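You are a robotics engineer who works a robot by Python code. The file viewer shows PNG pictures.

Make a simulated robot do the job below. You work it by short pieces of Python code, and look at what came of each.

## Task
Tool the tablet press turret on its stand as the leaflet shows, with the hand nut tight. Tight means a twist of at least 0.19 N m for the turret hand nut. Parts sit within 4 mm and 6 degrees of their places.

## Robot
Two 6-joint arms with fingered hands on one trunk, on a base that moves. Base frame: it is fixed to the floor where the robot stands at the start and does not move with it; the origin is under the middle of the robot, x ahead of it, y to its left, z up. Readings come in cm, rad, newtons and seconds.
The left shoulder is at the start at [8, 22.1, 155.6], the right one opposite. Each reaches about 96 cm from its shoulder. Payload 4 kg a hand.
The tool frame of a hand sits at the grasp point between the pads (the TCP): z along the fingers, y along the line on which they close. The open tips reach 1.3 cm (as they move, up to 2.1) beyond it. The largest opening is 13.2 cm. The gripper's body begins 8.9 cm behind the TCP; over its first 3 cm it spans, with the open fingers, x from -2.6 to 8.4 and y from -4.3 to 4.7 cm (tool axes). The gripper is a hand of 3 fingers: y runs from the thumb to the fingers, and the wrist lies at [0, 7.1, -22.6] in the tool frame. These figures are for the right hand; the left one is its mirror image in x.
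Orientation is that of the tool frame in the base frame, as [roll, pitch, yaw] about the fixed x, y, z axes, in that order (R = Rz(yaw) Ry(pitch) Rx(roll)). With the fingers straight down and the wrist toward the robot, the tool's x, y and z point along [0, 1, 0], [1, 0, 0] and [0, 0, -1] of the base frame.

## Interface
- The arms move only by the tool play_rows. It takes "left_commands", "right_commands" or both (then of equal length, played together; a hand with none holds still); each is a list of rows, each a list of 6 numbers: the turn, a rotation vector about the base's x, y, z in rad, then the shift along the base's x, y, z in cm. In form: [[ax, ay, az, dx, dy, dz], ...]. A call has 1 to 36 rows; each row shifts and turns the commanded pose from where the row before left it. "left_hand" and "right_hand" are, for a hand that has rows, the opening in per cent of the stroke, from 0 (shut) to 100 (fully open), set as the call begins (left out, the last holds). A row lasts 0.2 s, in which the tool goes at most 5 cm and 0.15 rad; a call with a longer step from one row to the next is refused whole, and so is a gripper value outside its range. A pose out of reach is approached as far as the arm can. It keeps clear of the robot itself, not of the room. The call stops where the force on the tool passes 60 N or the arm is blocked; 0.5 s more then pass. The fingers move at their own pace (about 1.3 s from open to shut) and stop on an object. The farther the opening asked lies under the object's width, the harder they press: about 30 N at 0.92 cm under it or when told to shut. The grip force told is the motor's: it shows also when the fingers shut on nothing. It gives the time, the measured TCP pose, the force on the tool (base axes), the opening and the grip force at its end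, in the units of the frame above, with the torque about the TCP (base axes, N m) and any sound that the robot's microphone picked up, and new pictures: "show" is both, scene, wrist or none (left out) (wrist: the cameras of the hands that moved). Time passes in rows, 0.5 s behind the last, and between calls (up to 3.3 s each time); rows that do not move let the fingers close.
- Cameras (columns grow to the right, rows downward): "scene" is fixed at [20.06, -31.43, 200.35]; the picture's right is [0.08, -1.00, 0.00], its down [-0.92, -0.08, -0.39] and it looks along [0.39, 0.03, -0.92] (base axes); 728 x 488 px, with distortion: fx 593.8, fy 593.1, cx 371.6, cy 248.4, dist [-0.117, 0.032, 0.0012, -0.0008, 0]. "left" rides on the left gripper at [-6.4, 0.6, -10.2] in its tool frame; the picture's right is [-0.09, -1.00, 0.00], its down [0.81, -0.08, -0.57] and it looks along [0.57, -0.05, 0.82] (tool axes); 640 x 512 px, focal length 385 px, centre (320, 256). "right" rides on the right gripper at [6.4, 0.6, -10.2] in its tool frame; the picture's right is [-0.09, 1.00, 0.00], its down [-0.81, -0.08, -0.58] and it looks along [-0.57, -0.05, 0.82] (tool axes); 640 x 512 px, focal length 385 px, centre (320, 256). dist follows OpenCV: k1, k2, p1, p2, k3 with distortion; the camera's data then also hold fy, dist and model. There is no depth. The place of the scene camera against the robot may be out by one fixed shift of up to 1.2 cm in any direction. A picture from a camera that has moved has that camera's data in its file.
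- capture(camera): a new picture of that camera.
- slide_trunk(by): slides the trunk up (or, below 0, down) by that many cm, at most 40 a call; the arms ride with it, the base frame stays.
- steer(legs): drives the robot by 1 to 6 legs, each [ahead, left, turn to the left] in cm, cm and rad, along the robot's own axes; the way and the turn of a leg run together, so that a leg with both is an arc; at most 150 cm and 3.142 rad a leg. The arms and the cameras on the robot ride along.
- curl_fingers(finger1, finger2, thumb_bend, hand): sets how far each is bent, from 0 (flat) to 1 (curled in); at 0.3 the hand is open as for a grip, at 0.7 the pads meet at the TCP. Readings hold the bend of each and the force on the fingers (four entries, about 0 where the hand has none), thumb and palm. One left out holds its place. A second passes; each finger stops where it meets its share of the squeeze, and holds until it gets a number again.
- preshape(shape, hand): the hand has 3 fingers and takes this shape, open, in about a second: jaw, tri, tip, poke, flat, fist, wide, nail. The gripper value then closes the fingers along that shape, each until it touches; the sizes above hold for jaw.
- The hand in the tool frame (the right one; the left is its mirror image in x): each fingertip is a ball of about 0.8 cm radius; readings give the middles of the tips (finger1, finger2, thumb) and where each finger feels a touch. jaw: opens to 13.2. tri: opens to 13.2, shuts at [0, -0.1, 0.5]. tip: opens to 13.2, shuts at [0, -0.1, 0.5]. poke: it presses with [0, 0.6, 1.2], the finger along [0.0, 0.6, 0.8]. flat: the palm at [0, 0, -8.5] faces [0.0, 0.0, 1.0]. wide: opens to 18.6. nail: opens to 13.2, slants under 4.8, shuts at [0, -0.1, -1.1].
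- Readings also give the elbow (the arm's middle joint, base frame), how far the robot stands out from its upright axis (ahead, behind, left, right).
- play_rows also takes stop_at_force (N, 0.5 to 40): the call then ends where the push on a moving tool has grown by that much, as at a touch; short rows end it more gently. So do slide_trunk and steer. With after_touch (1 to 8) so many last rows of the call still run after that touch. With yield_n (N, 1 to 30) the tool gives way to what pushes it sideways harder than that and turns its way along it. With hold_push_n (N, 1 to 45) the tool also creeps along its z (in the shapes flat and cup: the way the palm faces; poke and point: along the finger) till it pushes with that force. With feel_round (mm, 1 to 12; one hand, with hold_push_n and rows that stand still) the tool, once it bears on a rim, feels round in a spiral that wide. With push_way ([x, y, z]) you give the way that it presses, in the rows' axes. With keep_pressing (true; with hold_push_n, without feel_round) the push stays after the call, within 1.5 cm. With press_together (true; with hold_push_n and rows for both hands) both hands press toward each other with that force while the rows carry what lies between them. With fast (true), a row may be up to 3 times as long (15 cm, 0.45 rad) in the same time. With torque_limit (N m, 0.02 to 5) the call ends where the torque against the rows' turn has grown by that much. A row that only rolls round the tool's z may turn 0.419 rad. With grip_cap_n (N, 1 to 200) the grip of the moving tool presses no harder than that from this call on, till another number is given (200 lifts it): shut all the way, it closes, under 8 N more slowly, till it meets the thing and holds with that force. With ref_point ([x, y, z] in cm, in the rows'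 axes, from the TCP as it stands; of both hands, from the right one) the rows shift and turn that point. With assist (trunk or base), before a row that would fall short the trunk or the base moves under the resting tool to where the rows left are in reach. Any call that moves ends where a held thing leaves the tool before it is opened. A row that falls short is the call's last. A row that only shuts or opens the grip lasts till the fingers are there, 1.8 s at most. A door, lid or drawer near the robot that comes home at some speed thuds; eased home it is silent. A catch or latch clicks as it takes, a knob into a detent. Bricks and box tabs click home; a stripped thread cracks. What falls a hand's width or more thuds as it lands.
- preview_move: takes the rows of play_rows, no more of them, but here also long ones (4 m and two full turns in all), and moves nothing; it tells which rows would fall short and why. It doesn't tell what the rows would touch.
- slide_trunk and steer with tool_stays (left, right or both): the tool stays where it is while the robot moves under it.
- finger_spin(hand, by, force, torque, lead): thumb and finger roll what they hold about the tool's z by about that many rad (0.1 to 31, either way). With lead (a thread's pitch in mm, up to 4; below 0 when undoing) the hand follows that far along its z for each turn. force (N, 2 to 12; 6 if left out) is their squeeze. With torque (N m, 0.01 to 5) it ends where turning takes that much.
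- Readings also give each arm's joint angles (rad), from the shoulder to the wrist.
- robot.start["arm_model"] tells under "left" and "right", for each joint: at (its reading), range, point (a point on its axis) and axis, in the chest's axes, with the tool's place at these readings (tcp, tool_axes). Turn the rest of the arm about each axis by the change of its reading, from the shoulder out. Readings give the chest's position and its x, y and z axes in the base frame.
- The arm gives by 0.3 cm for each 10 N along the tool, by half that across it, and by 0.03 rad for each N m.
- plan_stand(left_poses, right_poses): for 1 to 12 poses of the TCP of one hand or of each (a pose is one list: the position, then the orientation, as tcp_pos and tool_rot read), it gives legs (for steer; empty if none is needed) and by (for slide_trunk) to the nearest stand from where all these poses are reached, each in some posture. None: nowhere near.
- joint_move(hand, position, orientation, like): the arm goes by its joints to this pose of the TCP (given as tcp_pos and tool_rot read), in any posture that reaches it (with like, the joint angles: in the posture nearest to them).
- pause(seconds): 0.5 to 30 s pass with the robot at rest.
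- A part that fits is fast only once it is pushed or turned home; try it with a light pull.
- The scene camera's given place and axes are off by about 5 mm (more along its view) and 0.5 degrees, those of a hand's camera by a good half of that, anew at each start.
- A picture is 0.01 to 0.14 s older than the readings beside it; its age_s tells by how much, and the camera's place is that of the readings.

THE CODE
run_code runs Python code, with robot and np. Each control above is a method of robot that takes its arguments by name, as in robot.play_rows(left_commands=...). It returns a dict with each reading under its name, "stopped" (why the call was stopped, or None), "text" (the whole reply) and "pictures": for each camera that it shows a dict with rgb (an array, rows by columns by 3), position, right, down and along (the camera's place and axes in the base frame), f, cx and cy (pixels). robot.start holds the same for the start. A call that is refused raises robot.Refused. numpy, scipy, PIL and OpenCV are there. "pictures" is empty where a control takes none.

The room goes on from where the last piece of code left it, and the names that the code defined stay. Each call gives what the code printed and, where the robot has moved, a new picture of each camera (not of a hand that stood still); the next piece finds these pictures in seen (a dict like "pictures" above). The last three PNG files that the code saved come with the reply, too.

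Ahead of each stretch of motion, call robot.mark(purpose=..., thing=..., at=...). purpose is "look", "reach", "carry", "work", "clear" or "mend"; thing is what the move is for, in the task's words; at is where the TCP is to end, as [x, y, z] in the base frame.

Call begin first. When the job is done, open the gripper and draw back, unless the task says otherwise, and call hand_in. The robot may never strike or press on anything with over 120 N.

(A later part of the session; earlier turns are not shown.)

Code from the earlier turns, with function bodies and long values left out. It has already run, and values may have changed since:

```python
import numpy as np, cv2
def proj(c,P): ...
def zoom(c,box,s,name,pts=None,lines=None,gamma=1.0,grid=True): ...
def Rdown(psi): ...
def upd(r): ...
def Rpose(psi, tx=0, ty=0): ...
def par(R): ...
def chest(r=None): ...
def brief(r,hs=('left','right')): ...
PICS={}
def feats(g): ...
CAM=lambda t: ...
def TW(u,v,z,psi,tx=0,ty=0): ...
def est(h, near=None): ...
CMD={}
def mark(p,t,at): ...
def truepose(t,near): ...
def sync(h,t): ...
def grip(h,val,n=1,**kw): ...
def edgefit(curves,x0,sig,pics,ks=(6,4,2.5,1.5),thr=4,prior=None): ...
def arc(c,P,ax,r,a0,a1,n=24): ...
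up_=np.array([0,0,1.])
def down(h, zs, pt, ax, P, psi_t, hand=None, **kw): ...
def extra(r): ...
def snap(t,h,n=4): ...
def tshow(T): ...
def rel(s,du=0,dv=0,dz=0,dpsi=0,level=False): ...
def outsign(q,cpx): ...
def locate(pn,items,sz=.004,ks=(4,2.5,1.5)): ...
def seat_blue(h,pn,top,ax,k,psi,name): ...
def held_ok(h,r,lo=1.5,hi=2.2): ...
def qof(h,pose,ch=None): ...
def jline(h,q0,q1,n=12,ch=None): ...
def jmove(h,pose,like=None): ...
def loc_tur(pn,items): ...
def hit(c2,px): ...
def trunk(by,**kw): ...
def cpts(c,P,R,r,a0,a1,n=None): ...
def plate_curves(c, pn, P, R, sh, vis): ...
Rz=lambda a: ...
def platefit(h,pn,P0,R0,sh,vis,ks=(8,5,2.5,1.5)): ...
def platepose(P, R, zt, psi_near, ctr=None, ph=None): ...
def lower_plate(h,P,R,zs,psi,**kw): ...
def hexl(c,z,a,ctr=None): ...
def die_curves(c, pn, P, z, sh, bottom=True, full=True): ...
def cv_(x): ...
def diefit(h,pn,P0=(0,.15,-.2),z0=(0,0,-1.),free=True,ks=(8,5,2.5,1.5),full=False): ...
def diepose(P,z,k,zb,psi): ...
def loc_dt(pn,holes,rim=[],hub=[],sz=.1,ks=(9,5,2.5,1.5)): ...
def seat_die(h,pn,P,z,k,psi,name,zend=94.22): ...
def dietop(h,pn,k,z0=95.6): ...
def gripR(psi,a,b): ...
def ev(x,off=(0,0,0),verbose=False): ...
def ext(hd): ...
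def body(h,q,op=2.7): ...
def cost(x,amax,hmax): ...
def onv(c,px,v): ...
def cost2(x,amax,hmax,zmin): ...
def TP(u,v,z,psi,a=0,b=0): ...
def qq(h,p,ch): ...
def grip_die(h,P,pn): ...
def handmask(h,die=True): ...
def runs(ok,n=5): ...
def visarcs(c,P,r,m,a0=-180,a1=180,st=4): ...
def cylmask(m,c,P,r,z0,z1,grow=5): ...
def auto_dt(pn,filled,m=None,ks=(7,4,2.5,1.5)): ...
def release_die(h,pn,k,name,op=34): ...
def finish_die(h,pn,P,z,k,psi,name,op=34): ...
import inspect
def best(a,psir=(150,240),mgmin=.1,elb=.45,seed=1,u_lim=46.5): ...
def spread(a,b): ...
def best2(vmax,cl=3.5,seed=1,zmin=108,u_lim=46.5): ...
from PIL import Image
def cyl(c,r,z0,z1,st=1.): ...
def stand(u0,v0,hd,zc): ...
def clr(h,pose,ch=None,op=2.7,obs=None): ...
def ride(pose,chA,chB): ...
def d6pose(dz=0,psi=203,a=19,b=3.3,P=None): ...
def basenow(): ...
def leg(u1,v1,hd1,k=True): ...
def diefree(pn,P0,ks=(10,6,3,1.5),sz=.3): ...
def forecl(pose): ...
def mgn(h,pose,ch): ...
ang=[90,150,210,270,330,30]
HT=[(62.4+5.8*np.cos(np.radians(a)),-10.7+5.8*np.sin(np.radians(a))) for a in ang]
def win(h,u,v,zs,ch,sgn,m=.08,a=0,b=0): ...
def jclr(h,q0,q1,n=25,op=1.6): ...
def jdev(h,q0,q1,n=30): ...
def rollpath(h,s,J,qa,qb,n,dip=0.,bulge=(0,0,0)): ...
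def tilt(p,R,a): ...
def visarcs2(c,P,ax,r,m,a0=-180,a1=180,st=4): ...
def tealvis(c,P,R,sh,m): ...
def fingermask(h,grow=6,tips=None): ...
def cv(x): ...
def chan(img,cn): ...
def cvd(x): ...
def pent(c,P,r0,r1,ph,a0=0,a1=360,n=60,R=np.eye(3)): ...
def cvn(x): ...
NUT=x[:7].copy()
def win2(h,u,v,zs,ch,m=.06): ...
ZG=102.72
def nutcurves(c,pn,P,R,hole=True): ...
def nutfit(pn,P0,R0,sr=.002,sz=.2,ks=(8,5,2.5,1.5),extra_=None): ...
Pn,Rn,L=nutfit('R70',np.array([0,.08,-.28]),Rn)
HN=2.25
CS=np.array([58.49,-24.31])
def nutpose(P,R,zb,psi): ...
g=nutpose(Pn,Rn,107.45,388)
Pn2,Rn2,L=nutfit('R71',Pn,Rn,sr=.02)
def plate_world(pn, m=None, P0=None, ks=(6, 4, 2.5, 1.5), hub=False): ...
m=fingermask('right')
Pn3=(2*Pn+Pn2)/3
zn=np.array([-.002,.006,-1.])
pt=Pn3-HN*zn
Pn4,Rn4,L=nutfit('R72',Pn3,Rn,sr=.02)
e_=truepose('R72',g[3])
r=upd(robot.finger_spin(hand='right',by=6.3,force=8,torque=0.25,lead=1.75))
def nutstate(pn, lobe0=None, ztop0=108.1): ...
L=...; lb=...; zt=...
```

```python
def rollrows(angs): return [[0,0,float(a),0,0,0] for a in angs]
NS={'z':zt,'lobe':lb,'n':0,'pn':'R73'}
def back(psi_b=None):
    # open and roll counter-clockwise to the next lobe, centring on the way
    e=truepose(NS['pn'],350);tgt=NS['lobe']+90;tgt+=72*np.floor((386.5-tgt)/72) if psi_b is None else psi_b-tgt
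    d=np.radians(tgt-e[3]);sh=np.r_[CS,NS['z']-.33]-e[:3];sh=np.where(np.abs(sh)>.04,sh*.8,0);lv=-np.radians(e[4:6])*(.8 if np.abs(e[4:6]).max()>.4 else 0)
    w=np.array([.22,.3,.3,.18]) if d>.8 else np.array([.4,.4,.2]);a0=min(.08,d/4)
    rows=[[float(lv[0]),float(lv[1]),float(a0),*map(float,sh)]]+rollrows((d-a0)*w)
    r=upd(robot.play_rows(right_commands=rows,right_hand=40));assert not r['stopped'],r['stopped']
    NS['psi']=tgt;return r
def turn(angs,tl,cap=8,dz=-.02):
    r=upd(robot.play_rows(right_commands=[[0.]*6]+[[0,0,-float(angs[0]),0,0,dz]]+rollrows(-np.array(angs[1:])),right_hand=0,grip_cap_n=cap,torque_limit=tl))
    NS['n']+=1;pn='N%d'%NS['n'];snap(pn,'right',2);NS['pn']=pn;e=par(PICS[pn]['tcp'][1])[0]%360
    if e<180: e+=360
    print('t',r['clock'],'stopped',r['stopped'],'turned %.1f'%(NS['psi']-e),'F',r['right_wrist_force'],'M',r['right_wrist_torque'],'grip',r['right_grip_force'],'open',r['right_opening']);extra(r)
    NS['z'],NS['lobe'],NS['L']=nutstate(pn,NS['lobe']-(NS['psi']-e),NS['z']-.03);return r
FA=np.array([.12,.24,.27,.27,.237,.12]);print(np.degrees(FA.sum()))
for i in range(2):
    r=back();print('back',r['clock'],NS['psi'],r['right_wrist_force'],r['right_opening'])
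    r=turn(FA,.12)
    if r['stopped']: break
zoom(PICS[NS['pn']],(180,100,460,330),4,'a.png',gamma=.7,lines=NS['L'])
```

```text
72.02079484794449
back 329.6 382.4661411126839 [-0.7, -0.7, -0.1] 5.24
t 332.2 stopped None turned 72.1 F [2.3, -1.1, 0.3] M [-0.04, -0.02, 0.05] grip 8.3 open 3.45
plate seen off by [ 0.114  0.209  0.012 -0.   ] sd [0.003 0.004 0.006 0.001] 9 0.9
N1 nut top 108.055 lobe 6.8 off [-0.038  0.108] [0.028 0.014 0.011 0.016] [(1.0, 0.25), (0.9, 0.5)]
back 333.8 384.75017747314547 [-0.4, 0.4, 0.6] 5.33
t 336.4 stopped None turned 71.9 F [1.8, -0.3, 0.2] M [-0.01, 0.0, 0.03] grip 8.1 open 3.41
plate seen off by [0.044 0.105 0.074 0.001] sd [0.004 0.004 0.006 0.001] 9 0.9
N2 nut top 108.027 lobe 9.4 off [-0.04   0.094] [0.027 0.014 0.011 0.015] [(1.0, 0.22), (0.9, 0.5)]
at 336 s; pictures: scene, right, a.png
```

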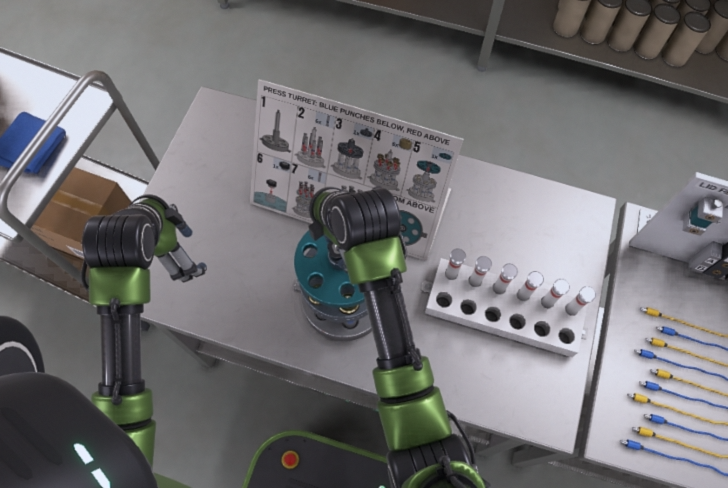

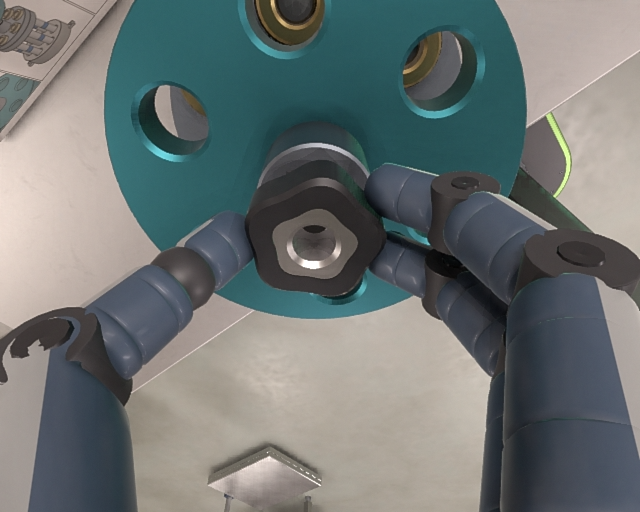

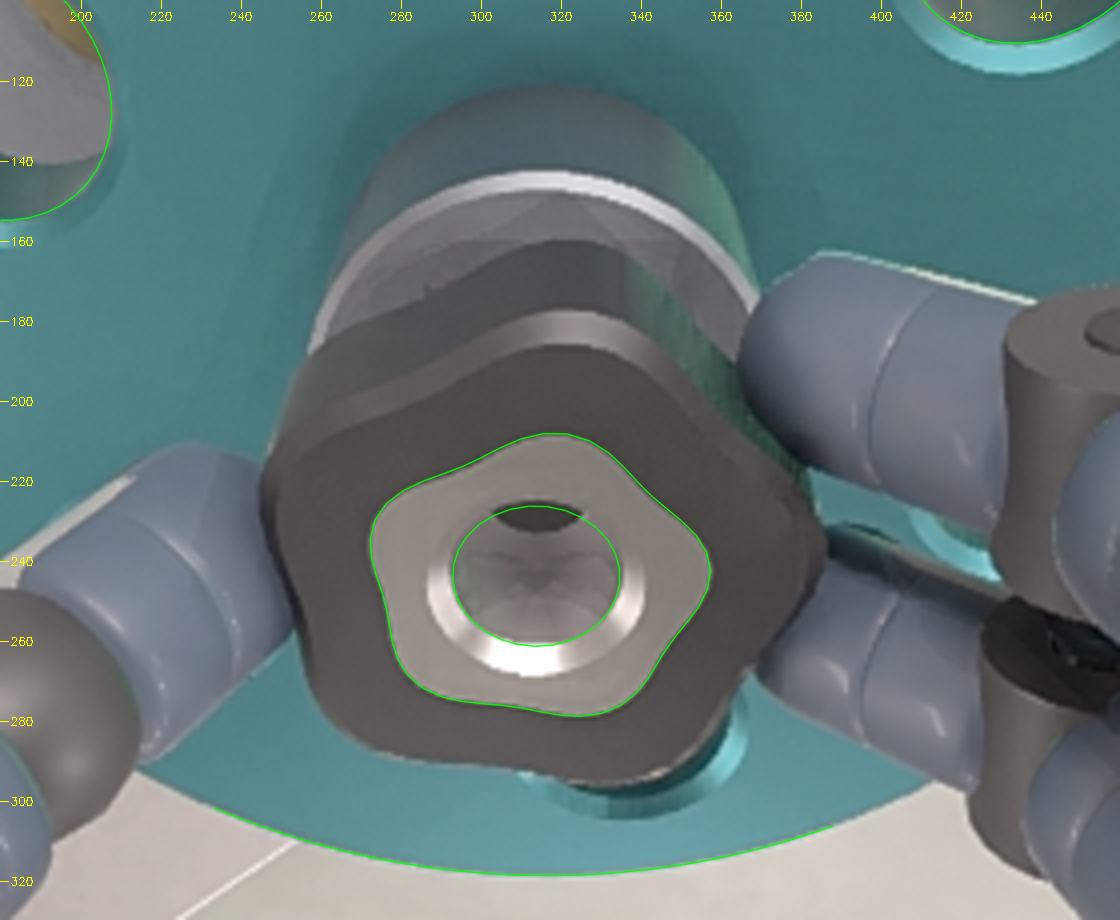

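```python
FA=np.array([.13,.25,.28,.28,.25,.125]);print(np.degrees(FA.sum()))
def nextpsi(): 
    t_=NS['lobe']+90;t_+=72*np.round((380-t_)/72);return min(t_,385.)
for i in range(7):
    r=back(nextpsi())
    r=turn(FA,.12)
    if r['stopped'] or r['right_wrist_torque'][2]>.11: break
snap('L74','left');zoom(PICS['L74'],(160,380,260,470),10,'b.png',gamma=.7)
```

```text
75.34395005970325
t 340.5 stopped None turned 75.3 F [-0.5, -0.2, -0.2] M [0.02, 0.03, 0.05] grip 7.2 open 3.39
plate seen off by [ 0.042  0.214  0.059 -0.002] sd [0.003 0.004 0.006 0.001] 8 0.88
N3 nut top 107.988 lobe 12.4 off [-0.045  0.104] [0.027 0.014 0.011 0.016] [(1.0, 0.23), (0.8, 0.49)]
t 344.6 stopped None turned 75.2 F [0.2, 3.0, 0.2] M [0.01, 0.02, 0.03] grip 5.6 open 3.46
plate seen off by [ 0.093  0.131  0.114 -0.   ] sd [0.003 0.004 0.006 0.001] 9 0.89
N4 nut top 107.952 lobe 15.1 off [-0.057  0.105] [0.028 0.014 0.011 0.016] [(1.0, 0.24), (0.9, 0.49)]
t 348.7 stopped None turned 75.4 F [0.9, 2.3, 0.1] M [0.02, 0.01, 0.04] grip 7.7 open 3.39
plate seen off by [ 0.107  0.193  0.074 -0.001] sd [0.003 0.004 0.006 0.001] 9 0.89
N5 nut top 107.925 lobe 15.4 off [-0.051  0.091] [0.027 0.014 0.011 0.016] [(1.0, 0.23), (0.87, 0.48)]
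t 352.8 stopped None turned 75.3 F [1.1, 0.8, -1.0] M [0.02, -0.02, 0.01] grip 8.0 open 3.45
plate seen off by [0.106 0.218 0.171 0.   ] sd [0.003 0.004 0.006 0.001] 9 0.9
N6 nut top 107.889 lobe 17.2 off [-0.047  0.101] [0.028 0.015 0.011 0.016] [(1.0, 0.24), (0.87, 0.49)]
t 356.8 stopped None turned 75.6 F [0.7, 0.5, 0.3] M [-0.06, 0.0, 0.03] grip 8.0 open 3.49
plate seen off by [ 0.02   0.086  0.113 -0.   ] sd [0.003 0.004 0.005 0.001] 9 0.89
N7 nut top 107.846 lobe 18.3 off [-0.042  0.098] [0.027 0.014 0.01  0.016] [(1.0, 0.23), (0.87, 0.5)]
t 361.1 stopped None turned 75.1 F [-1.3, -1.4, 0.0] M [-0.03, 0.02, 0.01] grip 5.2 open 3.54
plate seen off by [0.032 0.094 0.117 0.   ] sd [0.003 0.004 0.006 0.001] 9 0.88
N8 nut top 107.822 lobe 29.5 off [-0.044  0.1  ] [0.028 0.014 0.011 0.017] [(1.0, 0.23), (0.93, 0.51)]
t 365.3 stopped None turned 75.2 F [0.7, -1.1, 0.0] M [-0.02, 0.02, 0.06] grip 7.5 open 3.43
plate seen off by [ 0.071  0.172  0.097 -0.   ] sd [0.003 0.004 0.006 0.001] 9 0.89
N9 nut top 107.791 lobe 30.3 off [-0.046  0.094] [0.027 0.014 0.011 0.016] [(1.0, 0.16), (0.83, 0.5)]
at 365 s; pictures: scene, right, b.png
```

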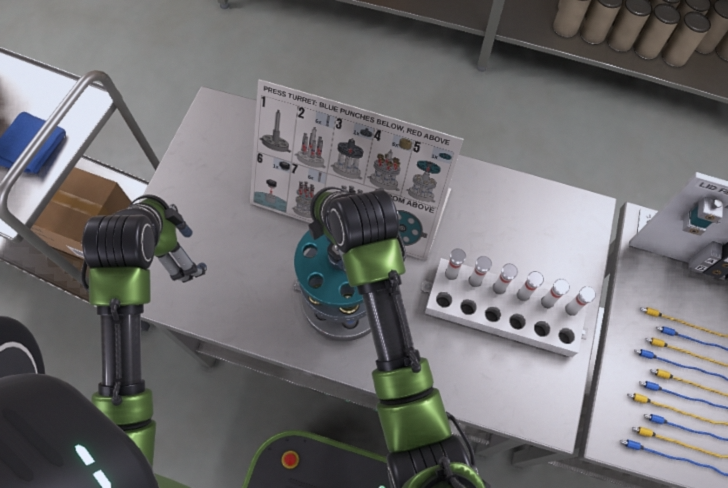

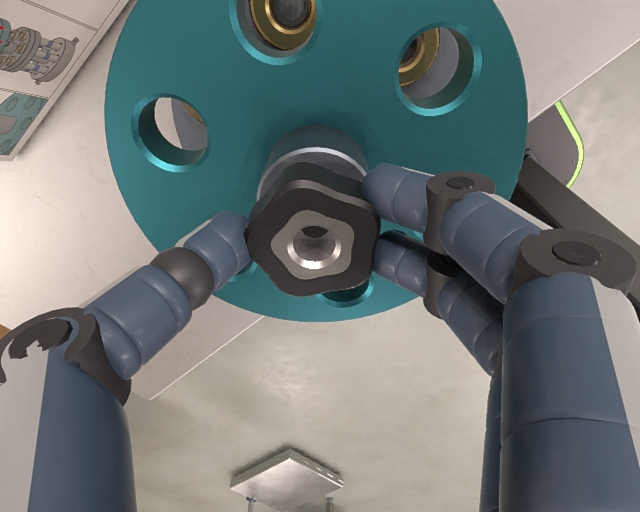

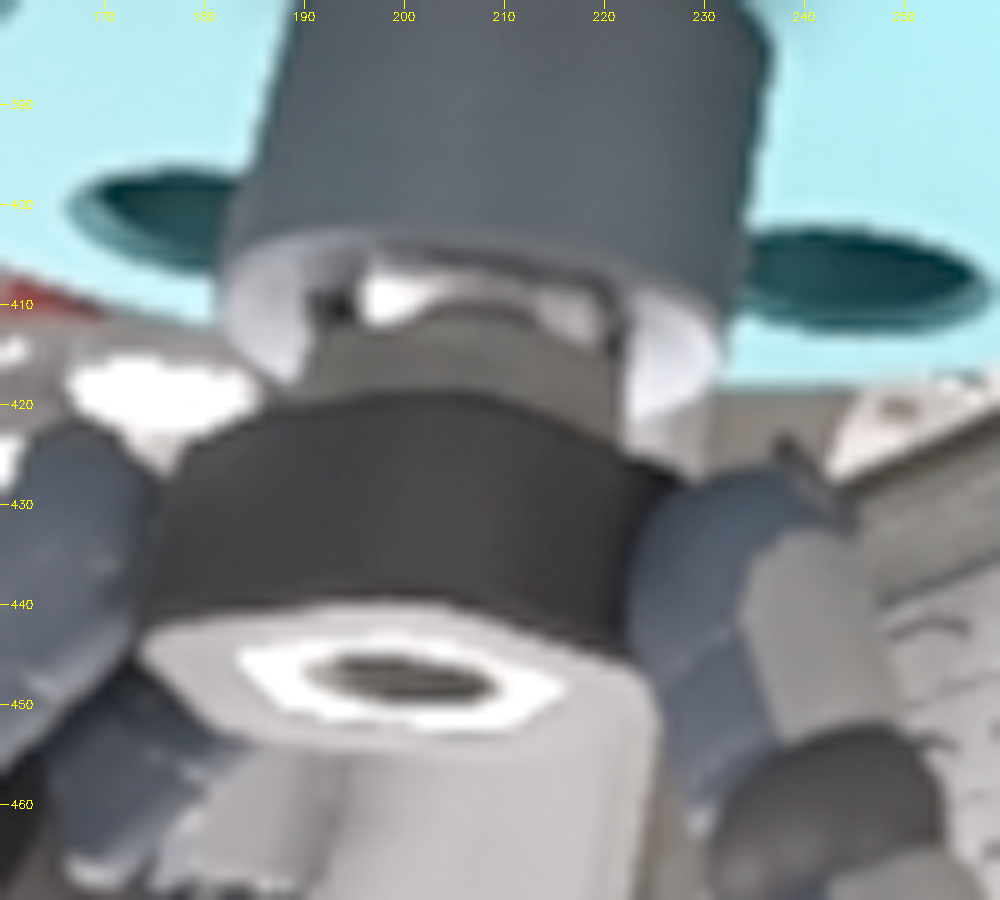

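```python
def gap(pn,zb0,show='b.png'):
    m=fingermask('left',tips=PICS[pn]['tips']);La=plate_world(pn,m,hub=True);c=CAM(pn)
    Ls=[arc(c,np.r_[CS,ZG+2.62-.12],up_,2.1,-80,80,20),arc(c,np.r_[CS,ZG+2.62],up_,1.3,-90,90,20),arc(c,np.r_[CS,zb0],up_,1.3,-90,90,20),pent(c,np.r_[CS,NS['z']],NUT[4],NUT[5],np.radians(NS['lobe']))]
    zoom(PICS[pn],(165,385,250,460),12,show,gamma=.7,lines=Ls)
gap('L74',105.7)
```

```text
plate seen off by [-0.08   0.079  0.136 -0.017] sd [0.023 0.054 0.025 0.003] 10 0.98
at 365 s; pictures: b.png
```

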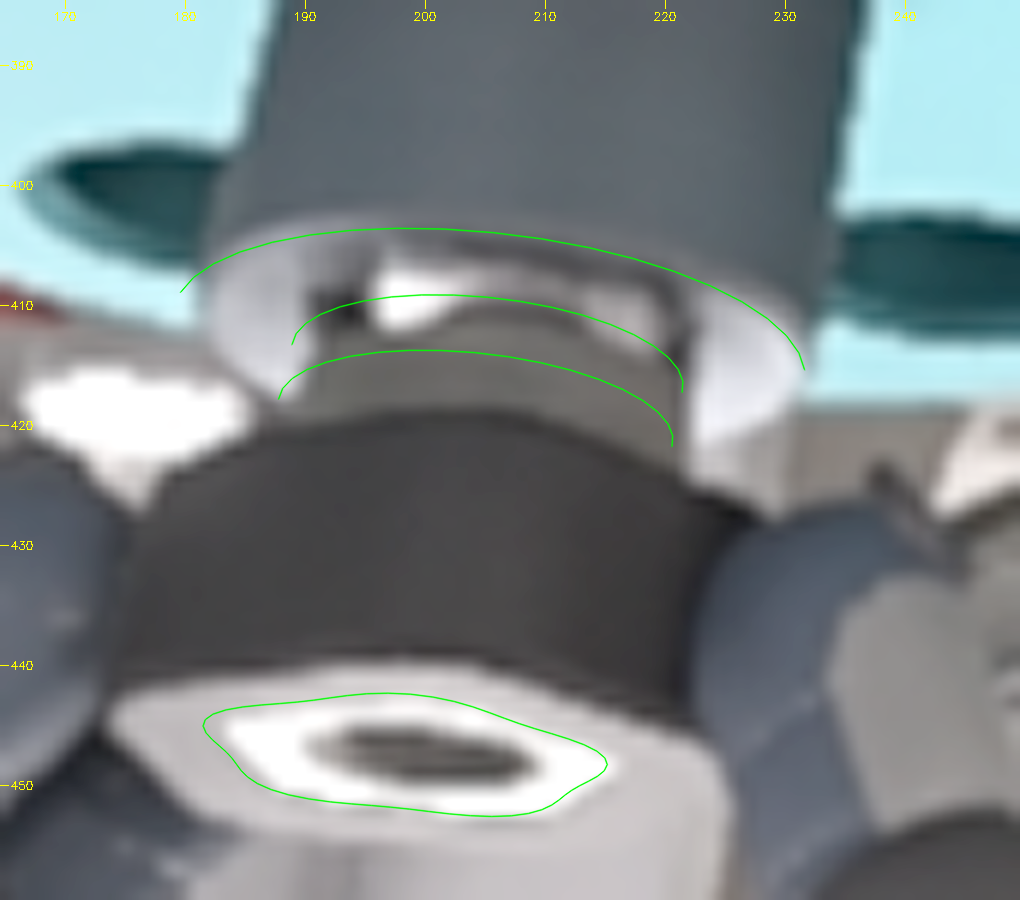

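```python
for i in range(4):
    r=back(385.)
    r=turn(FA,.12)
    if r['stopped'] or r['right_wrist_torque'][2]>.11: break
snap('L75','left');gap('L75',105.5)
```

```text
t 370.3 stopped None turned 75.5 F [-0.2, 0.3, 0.4] M [0.01, 0.05, 0.03] grip 8.5 open 3.51
plate seen off by [ 0.041  0.152  0.066 -0.001] sd [0.003 0.004 0.005 0.001] 9 0.9
N10 nut top 107.757 lobe 30.4 off [-0.043  0.107] [0.028 0.014 0.011 0.016] [(1.0, 0.24), (0.87, 0.5)]
t 374.3 stopped None turned 75.3 F [1.9, -1.8, 0.5] M [0.01, -0.03, 0.02] grip 8.0 open 3.4
plate seen off by [0.041 0.09  0.143 0.   ] sd [0.003 0.004 0.005 0.001] 9 0.89
N11 nut top 107.719 lobe 33.4 off [-0.047  0.103] [0.027 0.014 0.011 0.016] [(1.0, 0.24), (0.8, 0.49)]
t 379.0 stopped None turned 75.2 F [2.0, -0.5, -0.6] M [-0.01, -0.04, 0.02] grip 7.9 open 3.44
plate seen off by [ 0.103  0.039  0.078 -0.001] sd [0.003 0.004 0.005 0.001] 9 0.91
N12 nut top 107.684 lobe 35.1 off [-0.056  0.107] [0.027 0.014 0.011 0.016] [(1.0, 0.15), (0.83, 0.52)]
t 383.1 stopped None turned 75.3 F [2.0, -1.0, 0.5] M [-0.01, -0.02, 0.05] grip 8.4 open 3.34
plate seen off by [ 0.071  0.125  0.087 -0.   ] sd [0.003 0.004 0.005 0.001] 9 0.9
N13 nut top 107.653 lobe 38.5 off [-0.046  0.102] [0.027 0.014 0.011 0.016] [(1.0, 0.24), (0.87, 0.38)]
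plate seen off by [-0.088  0.118  0.155 -0.013] sd [0.021 0.052 0.024 0.003] 10 0.98
at 383 s; pictures: scene, b.png
```

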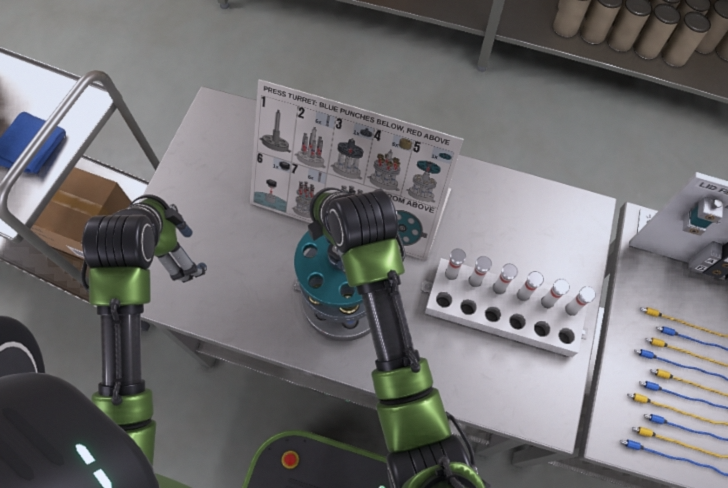

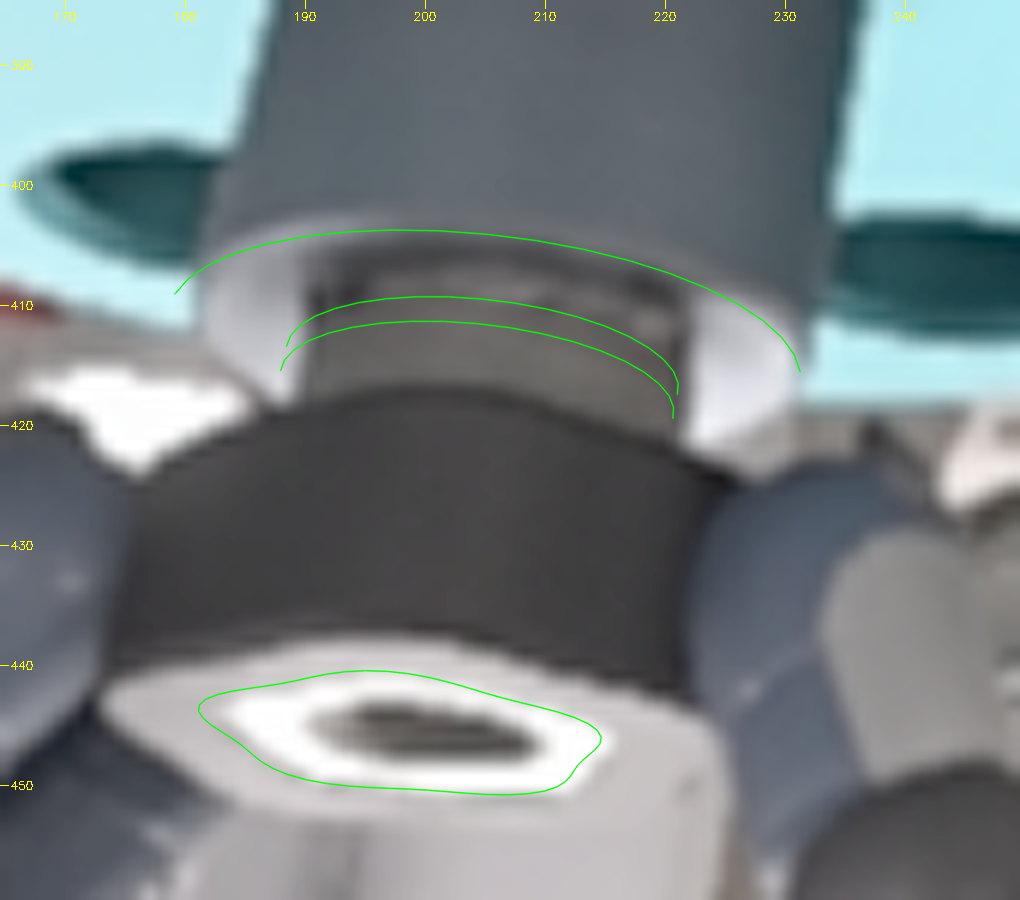

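```python
SA=np.array([.1]+[.145]*8+[.055]);print(np.degrees(SA.sum()))
for i in range(4):
    r=back(385.)
    r=turn(SA,.14)
    if r['stopped'] or r['right_wrist_torque'][2]>.11: break
print(r['text'].split('right_tcp_pos')[1].split('trunk')[0])
snap('L76','left');gap('L76',105.4)
```

```text
75.34395005970323
t 388.2 stopped None turned 75.5 F [2.1, 0.8, -0.4] M [-0.03, 0.0, 0.02] grip 7.9 open 3.41
plate seen off by [-0.005  0.186 -0.023 -0.   ] sd [0.003 0.004 0.005 0.001] 8 0.89
N14 nut top 107.623 lobe 39.7 off [-0.038  0.099] [0.027 0.014 0.011 0.015] [(1.0, 0.23), (0.9, 0.49)]
t 393.0 stopped None turned 75.4 F [2.6, 0.3, -0.6] M [-0.01, -0.02, 0.05] grip 8.6 open 3.38
plate seen off by [-0.018  0.105  0.092 -0.001] sd [0.003 0.004 0.005 0.001] 8 0.9
N15 nut top 107.583 lobe 42.0 off [-0.044  0.112] [0.028 0.014 0.011 0.016] [(1.0, 0.22), (0.97, 0.49)]
t 397.1 stopped stopped in row 8 (right hand): the torque grew by the amount asked; the commanded pose is now the measured one turned 35.4 F [-2.1, -0.2, -0.1] M [0.02, -0.01, -0.12] grip 7.9 open 3.46
   ['stopped in row 8 (right hand): the torque grew by the amount asked; the commanded pose is now the measured one']
plate seen off by [0.071 0.099 0.114 0.006] sd [0.004 0.003 0.005 0.001] 13 0.89
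N16 nut top 107.576 lobe 12.1 off [-0.081  0.031] [0.027 0.014 0.018 0.007] [(1.0, 0.24), (0.97, 0.5)]
: [58.47, -24.19, 107.44]
right_tool_rot: [3.132, 0.003, -0.181]
right_wrist_force: [-2.1, -0.2, -0.1]
right_wrist_torque: [0.02, -0.01, -0.12]
right_opening: 3.46
right_grip_force: 7.9
right_shape: tip
right_bend: [0.6, 0.61, 0.59]
right_finger forces: [4.0, 4.5, 0.0, 0.0, 7.0, 0.0]
right_fingertips: [[1.23, 2.47, 0.49], [-1.14, 2.35, 0.47], [-0.02, -2.53, 0.34]]
right_touch: [[0.92, 1.96, 0.56], [-0.82, 1.84, 0.52], [0.01, -1.84, 0.44]]
right_joint angles: [-0.489, 0.225, 0.0, 1.681, 0.609, -1.562, 2.131]
right_elbow: [24.6, -40.03, 122.65]
right joints allow a turn about the tool's z of: [0.873, -0.698]

plate seen off by [-0.06   0.096  0.133 -0.014] sd [0.022 0.055 0.025 0.003] 10 0.98
at 397 s; pictures: scene, right, b.png
```

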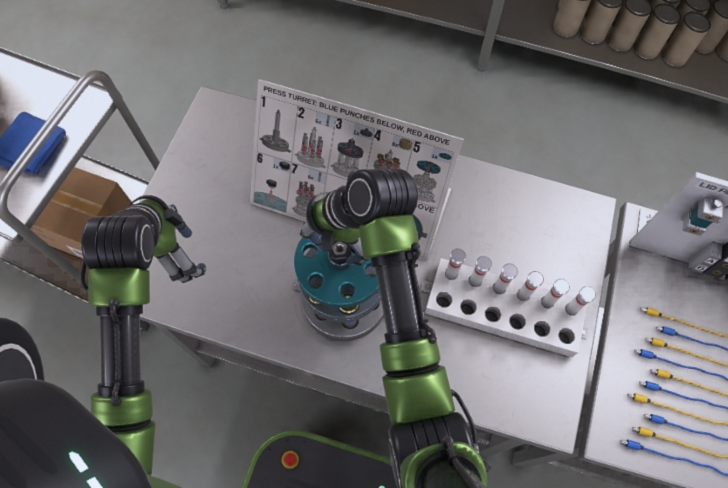

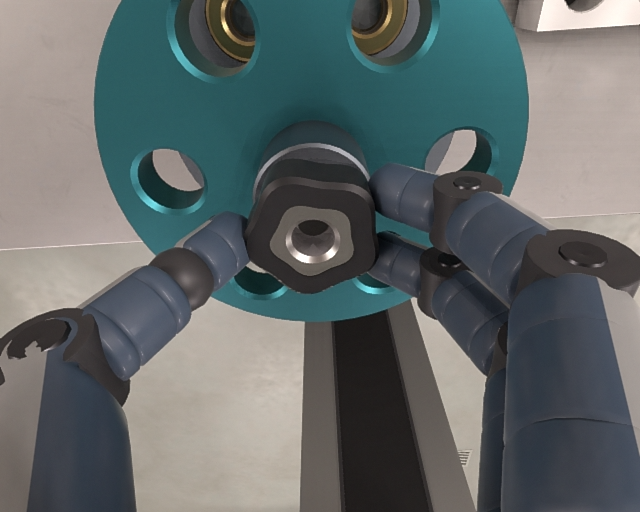

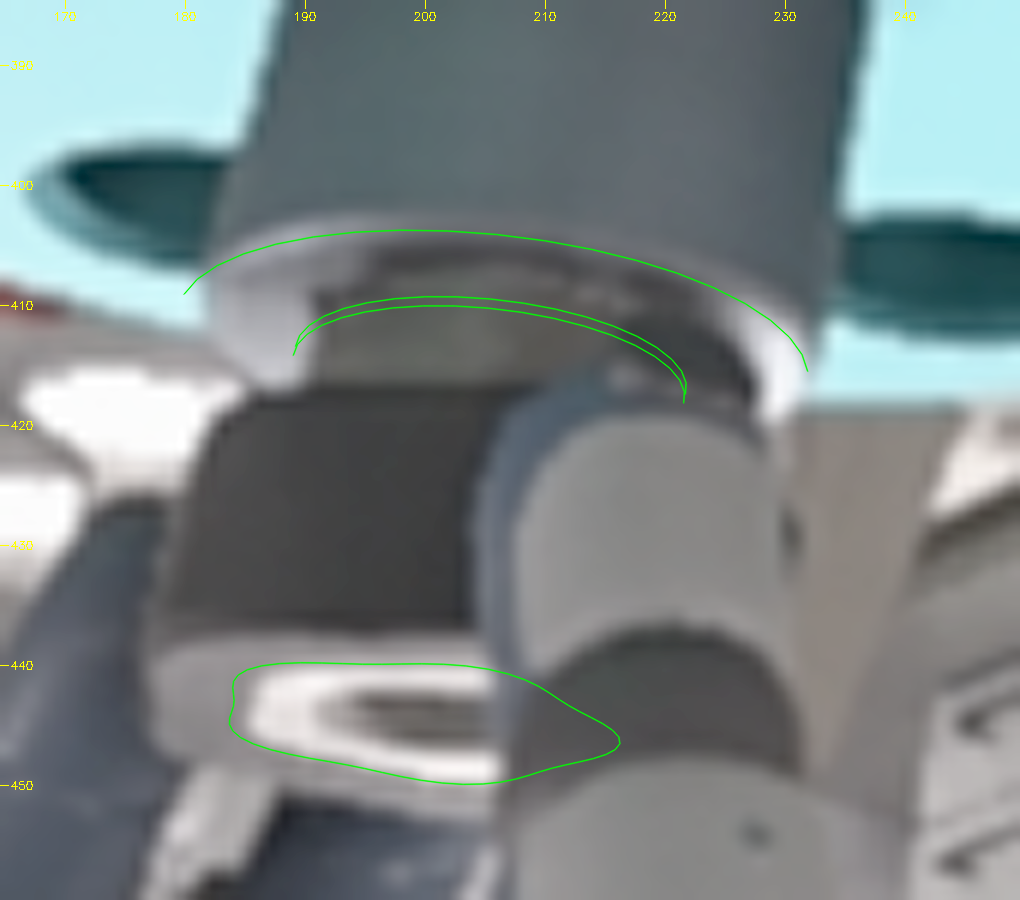

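```python
def nudge(a,n=4,cap=16,tl=.5):
    r=upd(robot.play_rows(right_commands=rollrows([-a/n]*n)+[[0.]*6]*2,right_hand=0,grip_cap_n=cap,torque_limit=tl))
    NS['n']+=1;pn='N%d'%NS['n'];snap(pn,'right',2);NS['pn']=pn;e=par(PICS[pn]['tcp'][1])[0]%360
    print('t',r['clock'],'stopped',r['stopped'],'psi %.1f'%e,'F',r['right_wrist_force'],'M',r['right_wrist_torque'],'grip',r['right_grip_force'],'open',r['right_opening'],r['right_finger forces']);extra(r)
    NS['z'],NS['lobe'],NS['L']=nutstate(pn,NS['lobe']-2,NS['z']);return r
r=nudge(.16)
print([l for l in r['text'].split('\n') if 'mean' in l])
```

```text
t 399.2 stopped None psi 341.8 F [-2.3, 0.2, -0.3] M [-0.04, 0.02, 0.23] grip 16.0 open 3.37 [9.4, 5.5, 0.0, 0.1, 15.6, 0.1]
plate seen off by [ 0.046  0.179  0.125 -0.002] sd [0.004 0.003 0.005 0.001] 12 0.88
N17 nut top 107.571 lobe 9.1 off [-0.079  0.042] [0.027 0.014 0.017 0.008] [(1.0, 0.24), (0.97, 0.5)]
['left_mean force: [0.07, -0.04, -0.19]', 'right_mean force: [-2.2, 0.23, -0.44]']
at 399 s; pictures: scene, right
```

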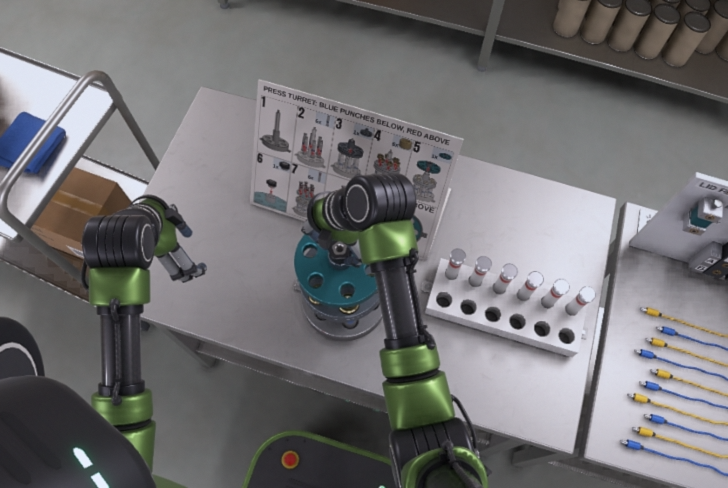

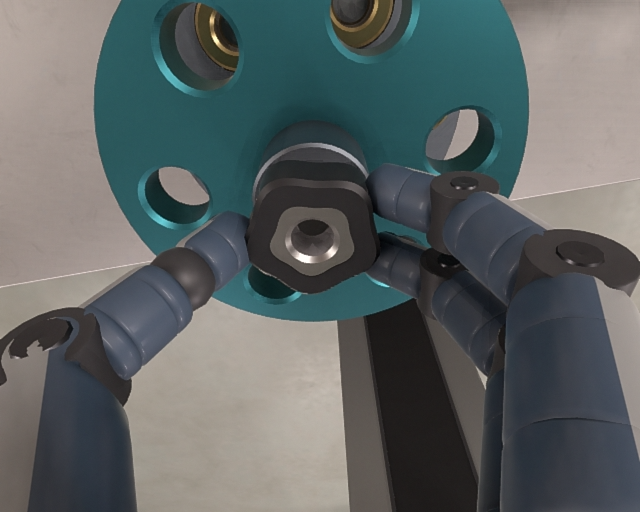

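```python
r=nudge(.05,n=2,tl=.3)
print([robot.capture(camera='right').get('right_wrist_torque') for i in range(6)])
```

```text
t 400.1 stopped None psi 338.8 F [-3.0, 1.9, -0.6] M [0.0, 0.01, 0.29] grip 15.8 open 3.37 [8.9, 5.5, 0.1, 0.0, 16.3, 0.0]
plate seen off by [ 0.091  0.172  0.074 -0.002] sd [0.004 0.004 0.005 0.001] 12 0.88
N18 nut top 107.577 lobe 7.0 off [-0.071  0.044] [0.027 0.014 0.016 0.009] [(1.0, 0.24), (0.93, 0.49)]
[None, None, None, None, None, None]
at 400 s; pictures: scene
```

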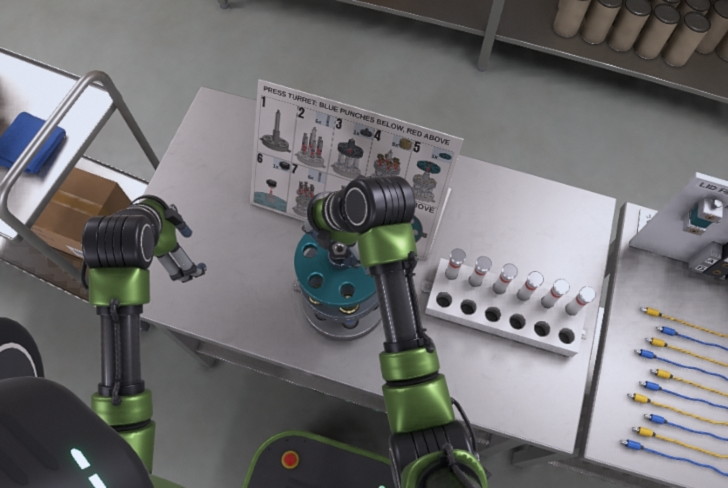

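```python
mark('clear','hand nut',est('right',340))
r=grip('right',38)
snap('R77','right');zt,lb,L=nutstate('R77',7.,107.57);CMD['right']=truepose('R77',340);print(CMD['right'])
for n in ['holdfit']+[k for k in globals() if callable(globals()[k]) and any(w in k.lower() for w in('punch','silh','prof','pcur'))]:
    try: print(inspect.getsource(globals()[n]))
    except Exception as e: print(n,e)
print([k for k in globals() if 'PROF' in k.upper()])
print(feats('rt'),feats('rh'))
out=[]
for pn in PICS:
    if pn[0] in 'SN' or 'tcp' not in PICS[pn]: continue
    try: c=CAM(pn)
    except Exception: continue
    Q=np.r_[feats('rt')[0][0][:2],89];d=Q-c['position'];dep=d@c['along']
    if dep<3: continue
    q=np.ravel(proj(c,Q))
    if 30<q[0]<610 and 30<q[1]<480 and np.linalg.norm(d)<42:
        s_=385/dep*8;M=np.array([[s_/120,0,q[0]-s_],[0,s_/120,q[1]-s_]]);im=cv2.warpAffine(PICS[pn]['rgb'].astype(np.uint8),M,(240,240),flags=cv2.INTER_CUBIC|cv2.WARP_INVERSE_MAP)
        im=(255*(im/255.)**.8).astype(np.uint8);cv2.putText(im,'%s %d el%d'%(pn,np.linalg.norm(d),np.degrees(np.arcsin(-d[2]/np.linalg.norm(d)))),(2,14),0,.5,(255,255,0),1);out.append(im)
out=out[:30]
while len(out)%6: out.append(out[0]*0)
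Image.fromarray(np.concatenate([np.concatenate(out[i:i+6],1) for i in range(0,len(out),6)])).save('a.png')
```

```text
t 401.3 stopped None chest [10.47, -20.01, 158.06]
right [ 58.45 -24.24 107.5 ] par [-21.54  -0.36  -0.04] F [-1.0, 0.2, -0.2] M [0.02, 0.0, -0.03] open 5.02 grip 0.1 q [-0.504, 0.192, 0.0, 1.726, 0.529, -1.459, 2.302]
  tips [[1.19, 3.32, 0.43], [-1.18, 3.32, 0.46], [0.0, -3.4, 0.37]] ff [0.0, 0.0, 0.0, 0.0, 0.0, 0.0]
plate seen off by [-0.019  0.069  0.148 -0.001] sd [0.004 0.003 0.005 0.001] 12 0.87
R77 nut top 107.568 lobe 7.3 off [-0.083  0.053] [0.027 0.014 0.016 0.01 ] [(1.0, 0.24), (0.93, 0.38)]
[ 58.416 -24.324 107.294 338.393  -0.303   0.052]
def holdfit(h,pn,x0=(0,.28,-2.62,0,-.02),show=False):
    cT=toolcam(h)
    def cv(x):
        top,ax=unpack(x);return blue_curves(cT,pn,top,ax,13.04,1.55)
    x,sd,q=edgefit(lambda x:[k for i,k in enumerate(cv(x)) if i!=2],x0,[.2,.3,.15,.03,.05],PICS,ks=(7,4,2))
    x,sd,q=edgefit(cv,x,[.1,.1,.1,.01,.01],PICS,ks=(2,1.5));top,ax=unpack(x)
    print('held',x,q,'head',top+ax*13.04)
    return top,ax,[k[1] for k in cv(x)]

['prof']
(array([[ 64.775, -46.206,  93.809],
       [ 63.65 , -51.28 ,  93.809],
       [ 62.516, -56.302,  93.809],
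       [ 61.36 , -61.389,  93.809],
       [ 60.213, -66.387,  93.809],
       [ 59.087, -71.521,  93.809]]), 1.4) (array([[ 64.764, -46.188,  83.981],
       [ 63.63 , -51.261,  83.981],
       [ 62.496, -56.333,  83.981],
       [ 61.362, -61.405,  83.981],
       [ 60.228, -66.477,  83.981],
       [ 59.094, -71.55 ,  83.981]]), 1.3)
at 401 s; pictures: scene, right, a.png
```

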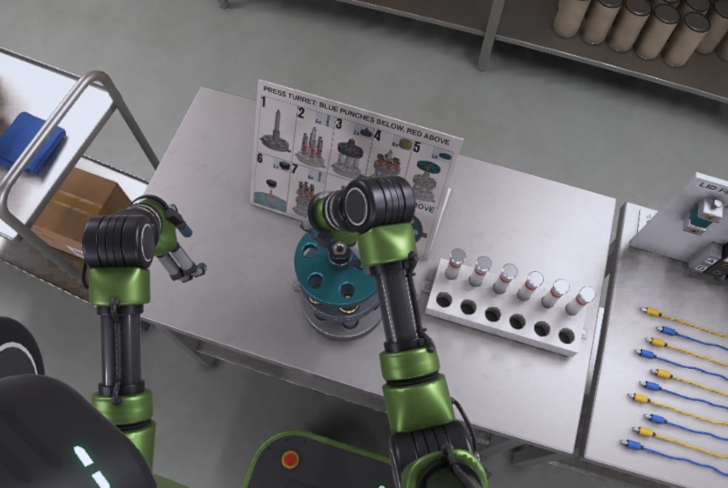

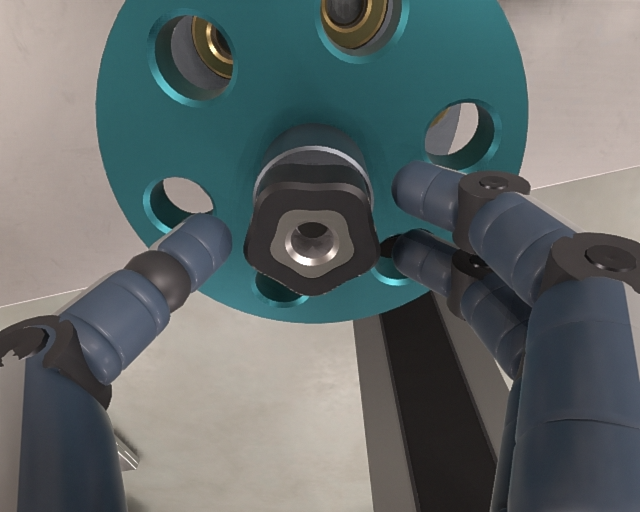

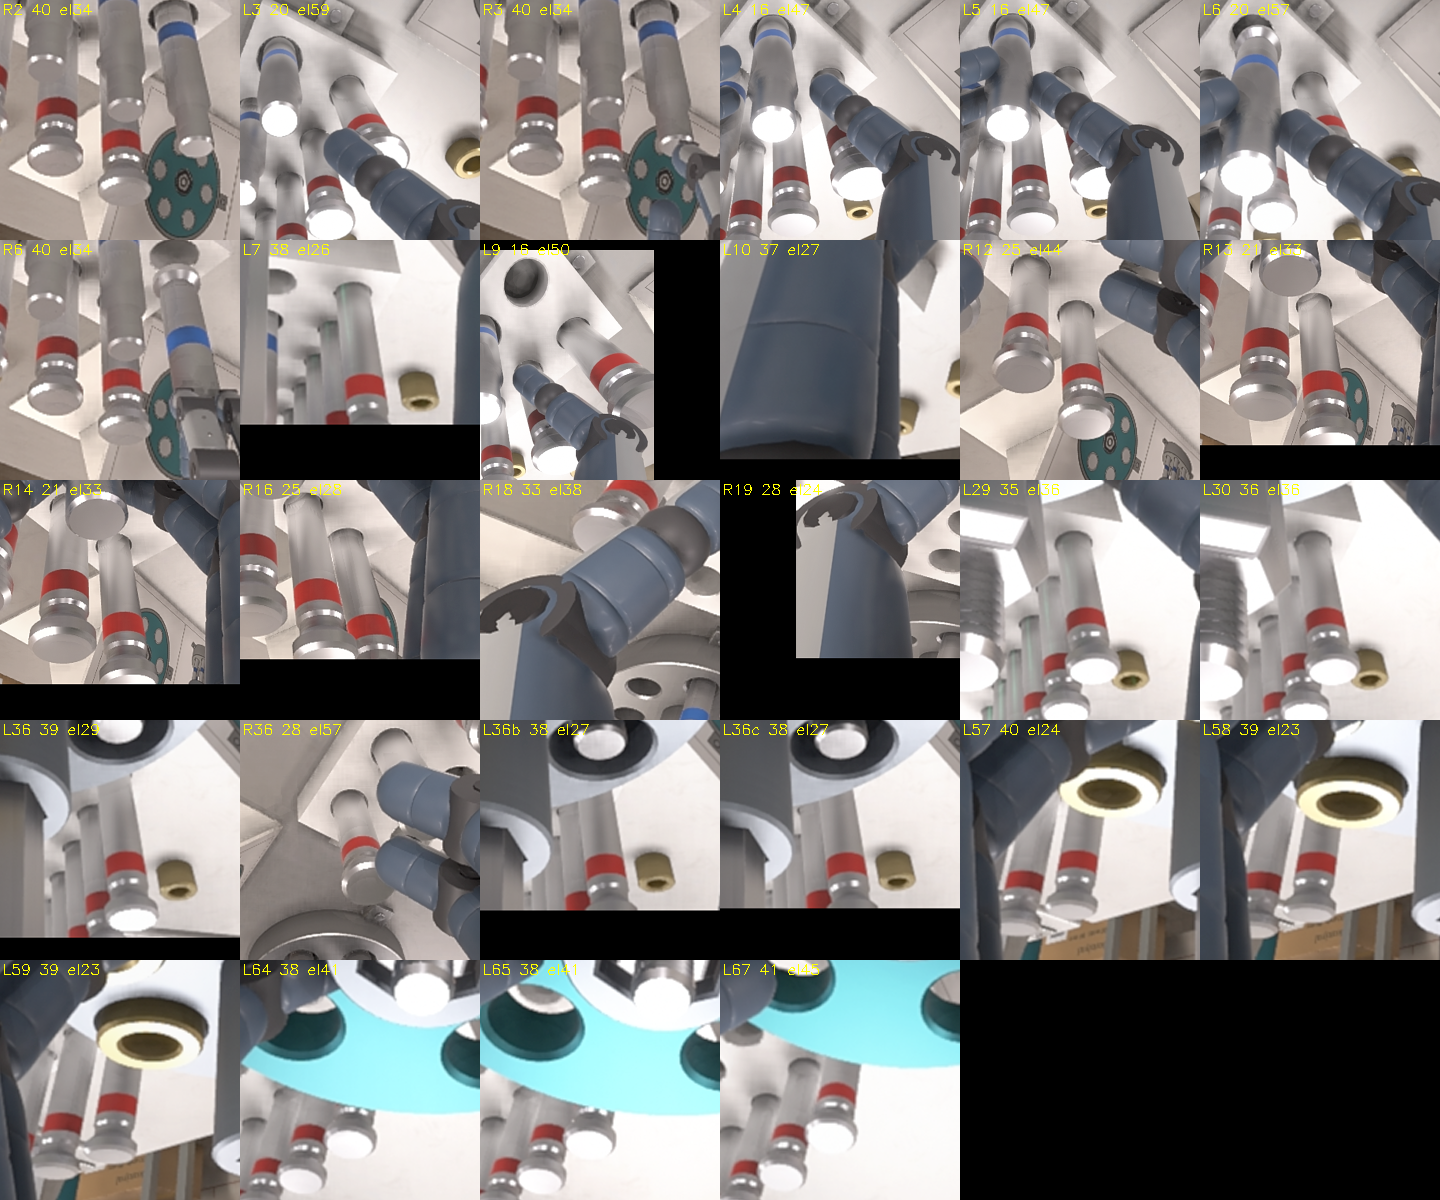

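```python
RT=feats('rt')[0]
def sideview(pn,P,z0,z1,w=2.4,s=70):
    c=CAM(pn);e=c['position'][:2]-P[:2];e/=np.linalg.norm(e);f=np.array([-e[1],e[0]])
    Z=np.arange(z1,z0,-1/s);X=np.arange(-w,w,1/s);G=np.array([[np.r_[P[:2]+x*f,z] for x in X] for z in Z]).reshape(-1,3);q=proj(c,G)
    im=cv2.remap(PICS[pn]['rgb'].astype(np.uint8),q[:,0].reshape(len(Z),-1).astype(np.float32),q[:,1].reshape(len(Z),-1).astype(np.float32),cv2.INTER_CUBIC);im=np.ascontiguousarray((255*(im/255.)**1.2).astype(np.uint8))
    for z in np.arange(np.ceil(z0*2)/2,z1,.5): y=int((z1-z)*s);cv2.line(im,(0,y),(8,y),(255,0,255),1);cv2.putText(im,'%.1f'%z,(9,y+4),0,.35,(255,0,255),1)
    for x in np.arange(-2,2.1,.5): cv2.line(im,(int((x+w)*s),0),(int((x+w)*s),10),(255,0,255),1)
    cv2.putText(im,pn,(int(2*w*s)-40,24),0,.5,(255,0,255),1);return im
Image.fromarray(np.concatenate([sideview('R13',RT[1],87.5,95.5),sideview('R14',RT[1],87.5,95.5),sideview('R16',RT[2],87.5,95.5),sideview('L58',RT[0],87.5,95.5)],1)).save('a.png')
```

```text
at 401 s; pictures: a.png
```

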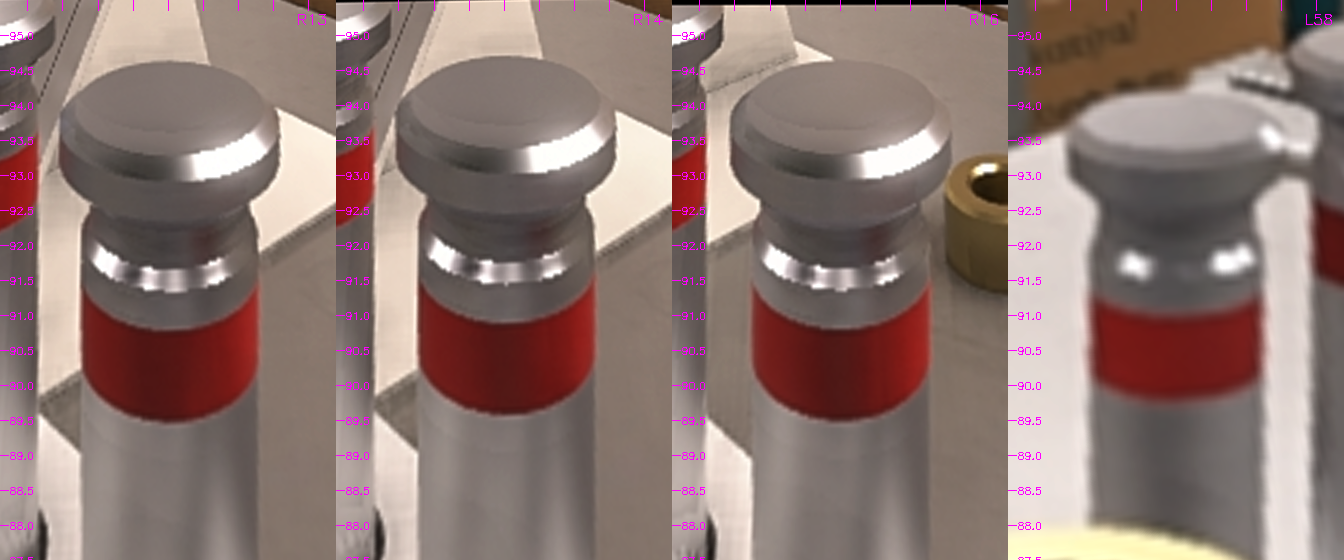

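```python
def fingerpts(yf,yt):
    P=[];r=[]
    for x_,sg,y in ((1.2,1,yf),(-1.2,1,yf),(0,-1,yt)):
        for t in np.linspace(0,1,5): P.append([x_,sg*(y+1.15*t),.45-1.95*t]);r.append(.82+.25*t**3)
    return np.array(P),np.array(r)
def cyldist(P,c,r,ztop):
    dr=np.hypot(P[:,0]-c[0],P[:,1]-c[1])-r;dz=P[:,2]-ztop
    return np.where((dr>0)&(dz>0),np.hypot(dr,dz),np.maximum(dr,dz))
def handclear(c,psi,ztcp,obs,yf=2.6,yt=2.85):
    P,r=fingerpts(yf,yt);W=np.r_[c,ztcp]+P@Rdown(np.radians(psi)).T
    return min([(cyldist(W,o,rr,zt)-r).min() for o,rr,zt in obs]+[9])
ch=chest();ZH=107.7
W_={k:win('right',*HT[k],(107.3,116.8),ch,1,m=.08) for k in range(6)};print(W_)
for order in ([0,5,4,1,2,3],[0,1,5,2,4,3],[0,1,2,5,3,4],[1,0,2,5,3,4]):
    out=[]
    for i,k in enumerate(order):
        obs=[((62.4,-10.7),2.2,107.57)]+[(HT[j],1.57,ZH-.15) for j in order[:i]]
        lo,hi=W_[k][-1];cs=[(round(float(handclear(HT[k],p,ZH-.3,obs)),2),p) for p in range(lo,hi+1,5)];out.append((ang[k],max(cs)))
    print(out)
print([(p,round(float(handclear((0,0),p,93.95-.3,[((0,-5.2),1.57,93.8)],2.9,3.0)),2)) for p in range(290,325,5)])
```

```text
{0: [[235, 295], [325, 390]], 1: [[240, 295], [330, 380]], 2: [[240, 290], [320, 375]], 3: [[230, 285], [315, 370]], 4: [[225, 285], [315, 375]], 5: [[225, 290], [320, 385]]}
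[(90, (-0.08, 360)), (30, (1.52, 375)), (330, (1.52, 315)), (150, (1.52, 345)), (210, (0.57, 335)), (270, (0.57, 325))]
[(90, (-0.08, 360)), (150, (1.52, 345)), (30, (1.52, 375)), (210, (0.57, 335)), (330, (1.52, 315)), (270, (0.57, 325))]
[(90, (-0.08, 360)), (150, (1.52, 345)), (210, (0.57, 335)), (30, (1.52, 375)), (270, (1.14, 315)), (330, (0.45, 340))]
[(150, (2.26, 330)), (90, (-0.08, 360)), (210, (0.57, 335)), (30, (1.52, 375)), (270, (1.14, 315)), (330, (0.45, 340))]
[(290, 1.46), (295, 1.19), (300, 0.93), (305, 0.67), (310, 0.39), (315, 0.13), (320, -0.12)]
at 401 s; pictures: none, as the robot has not moved
```

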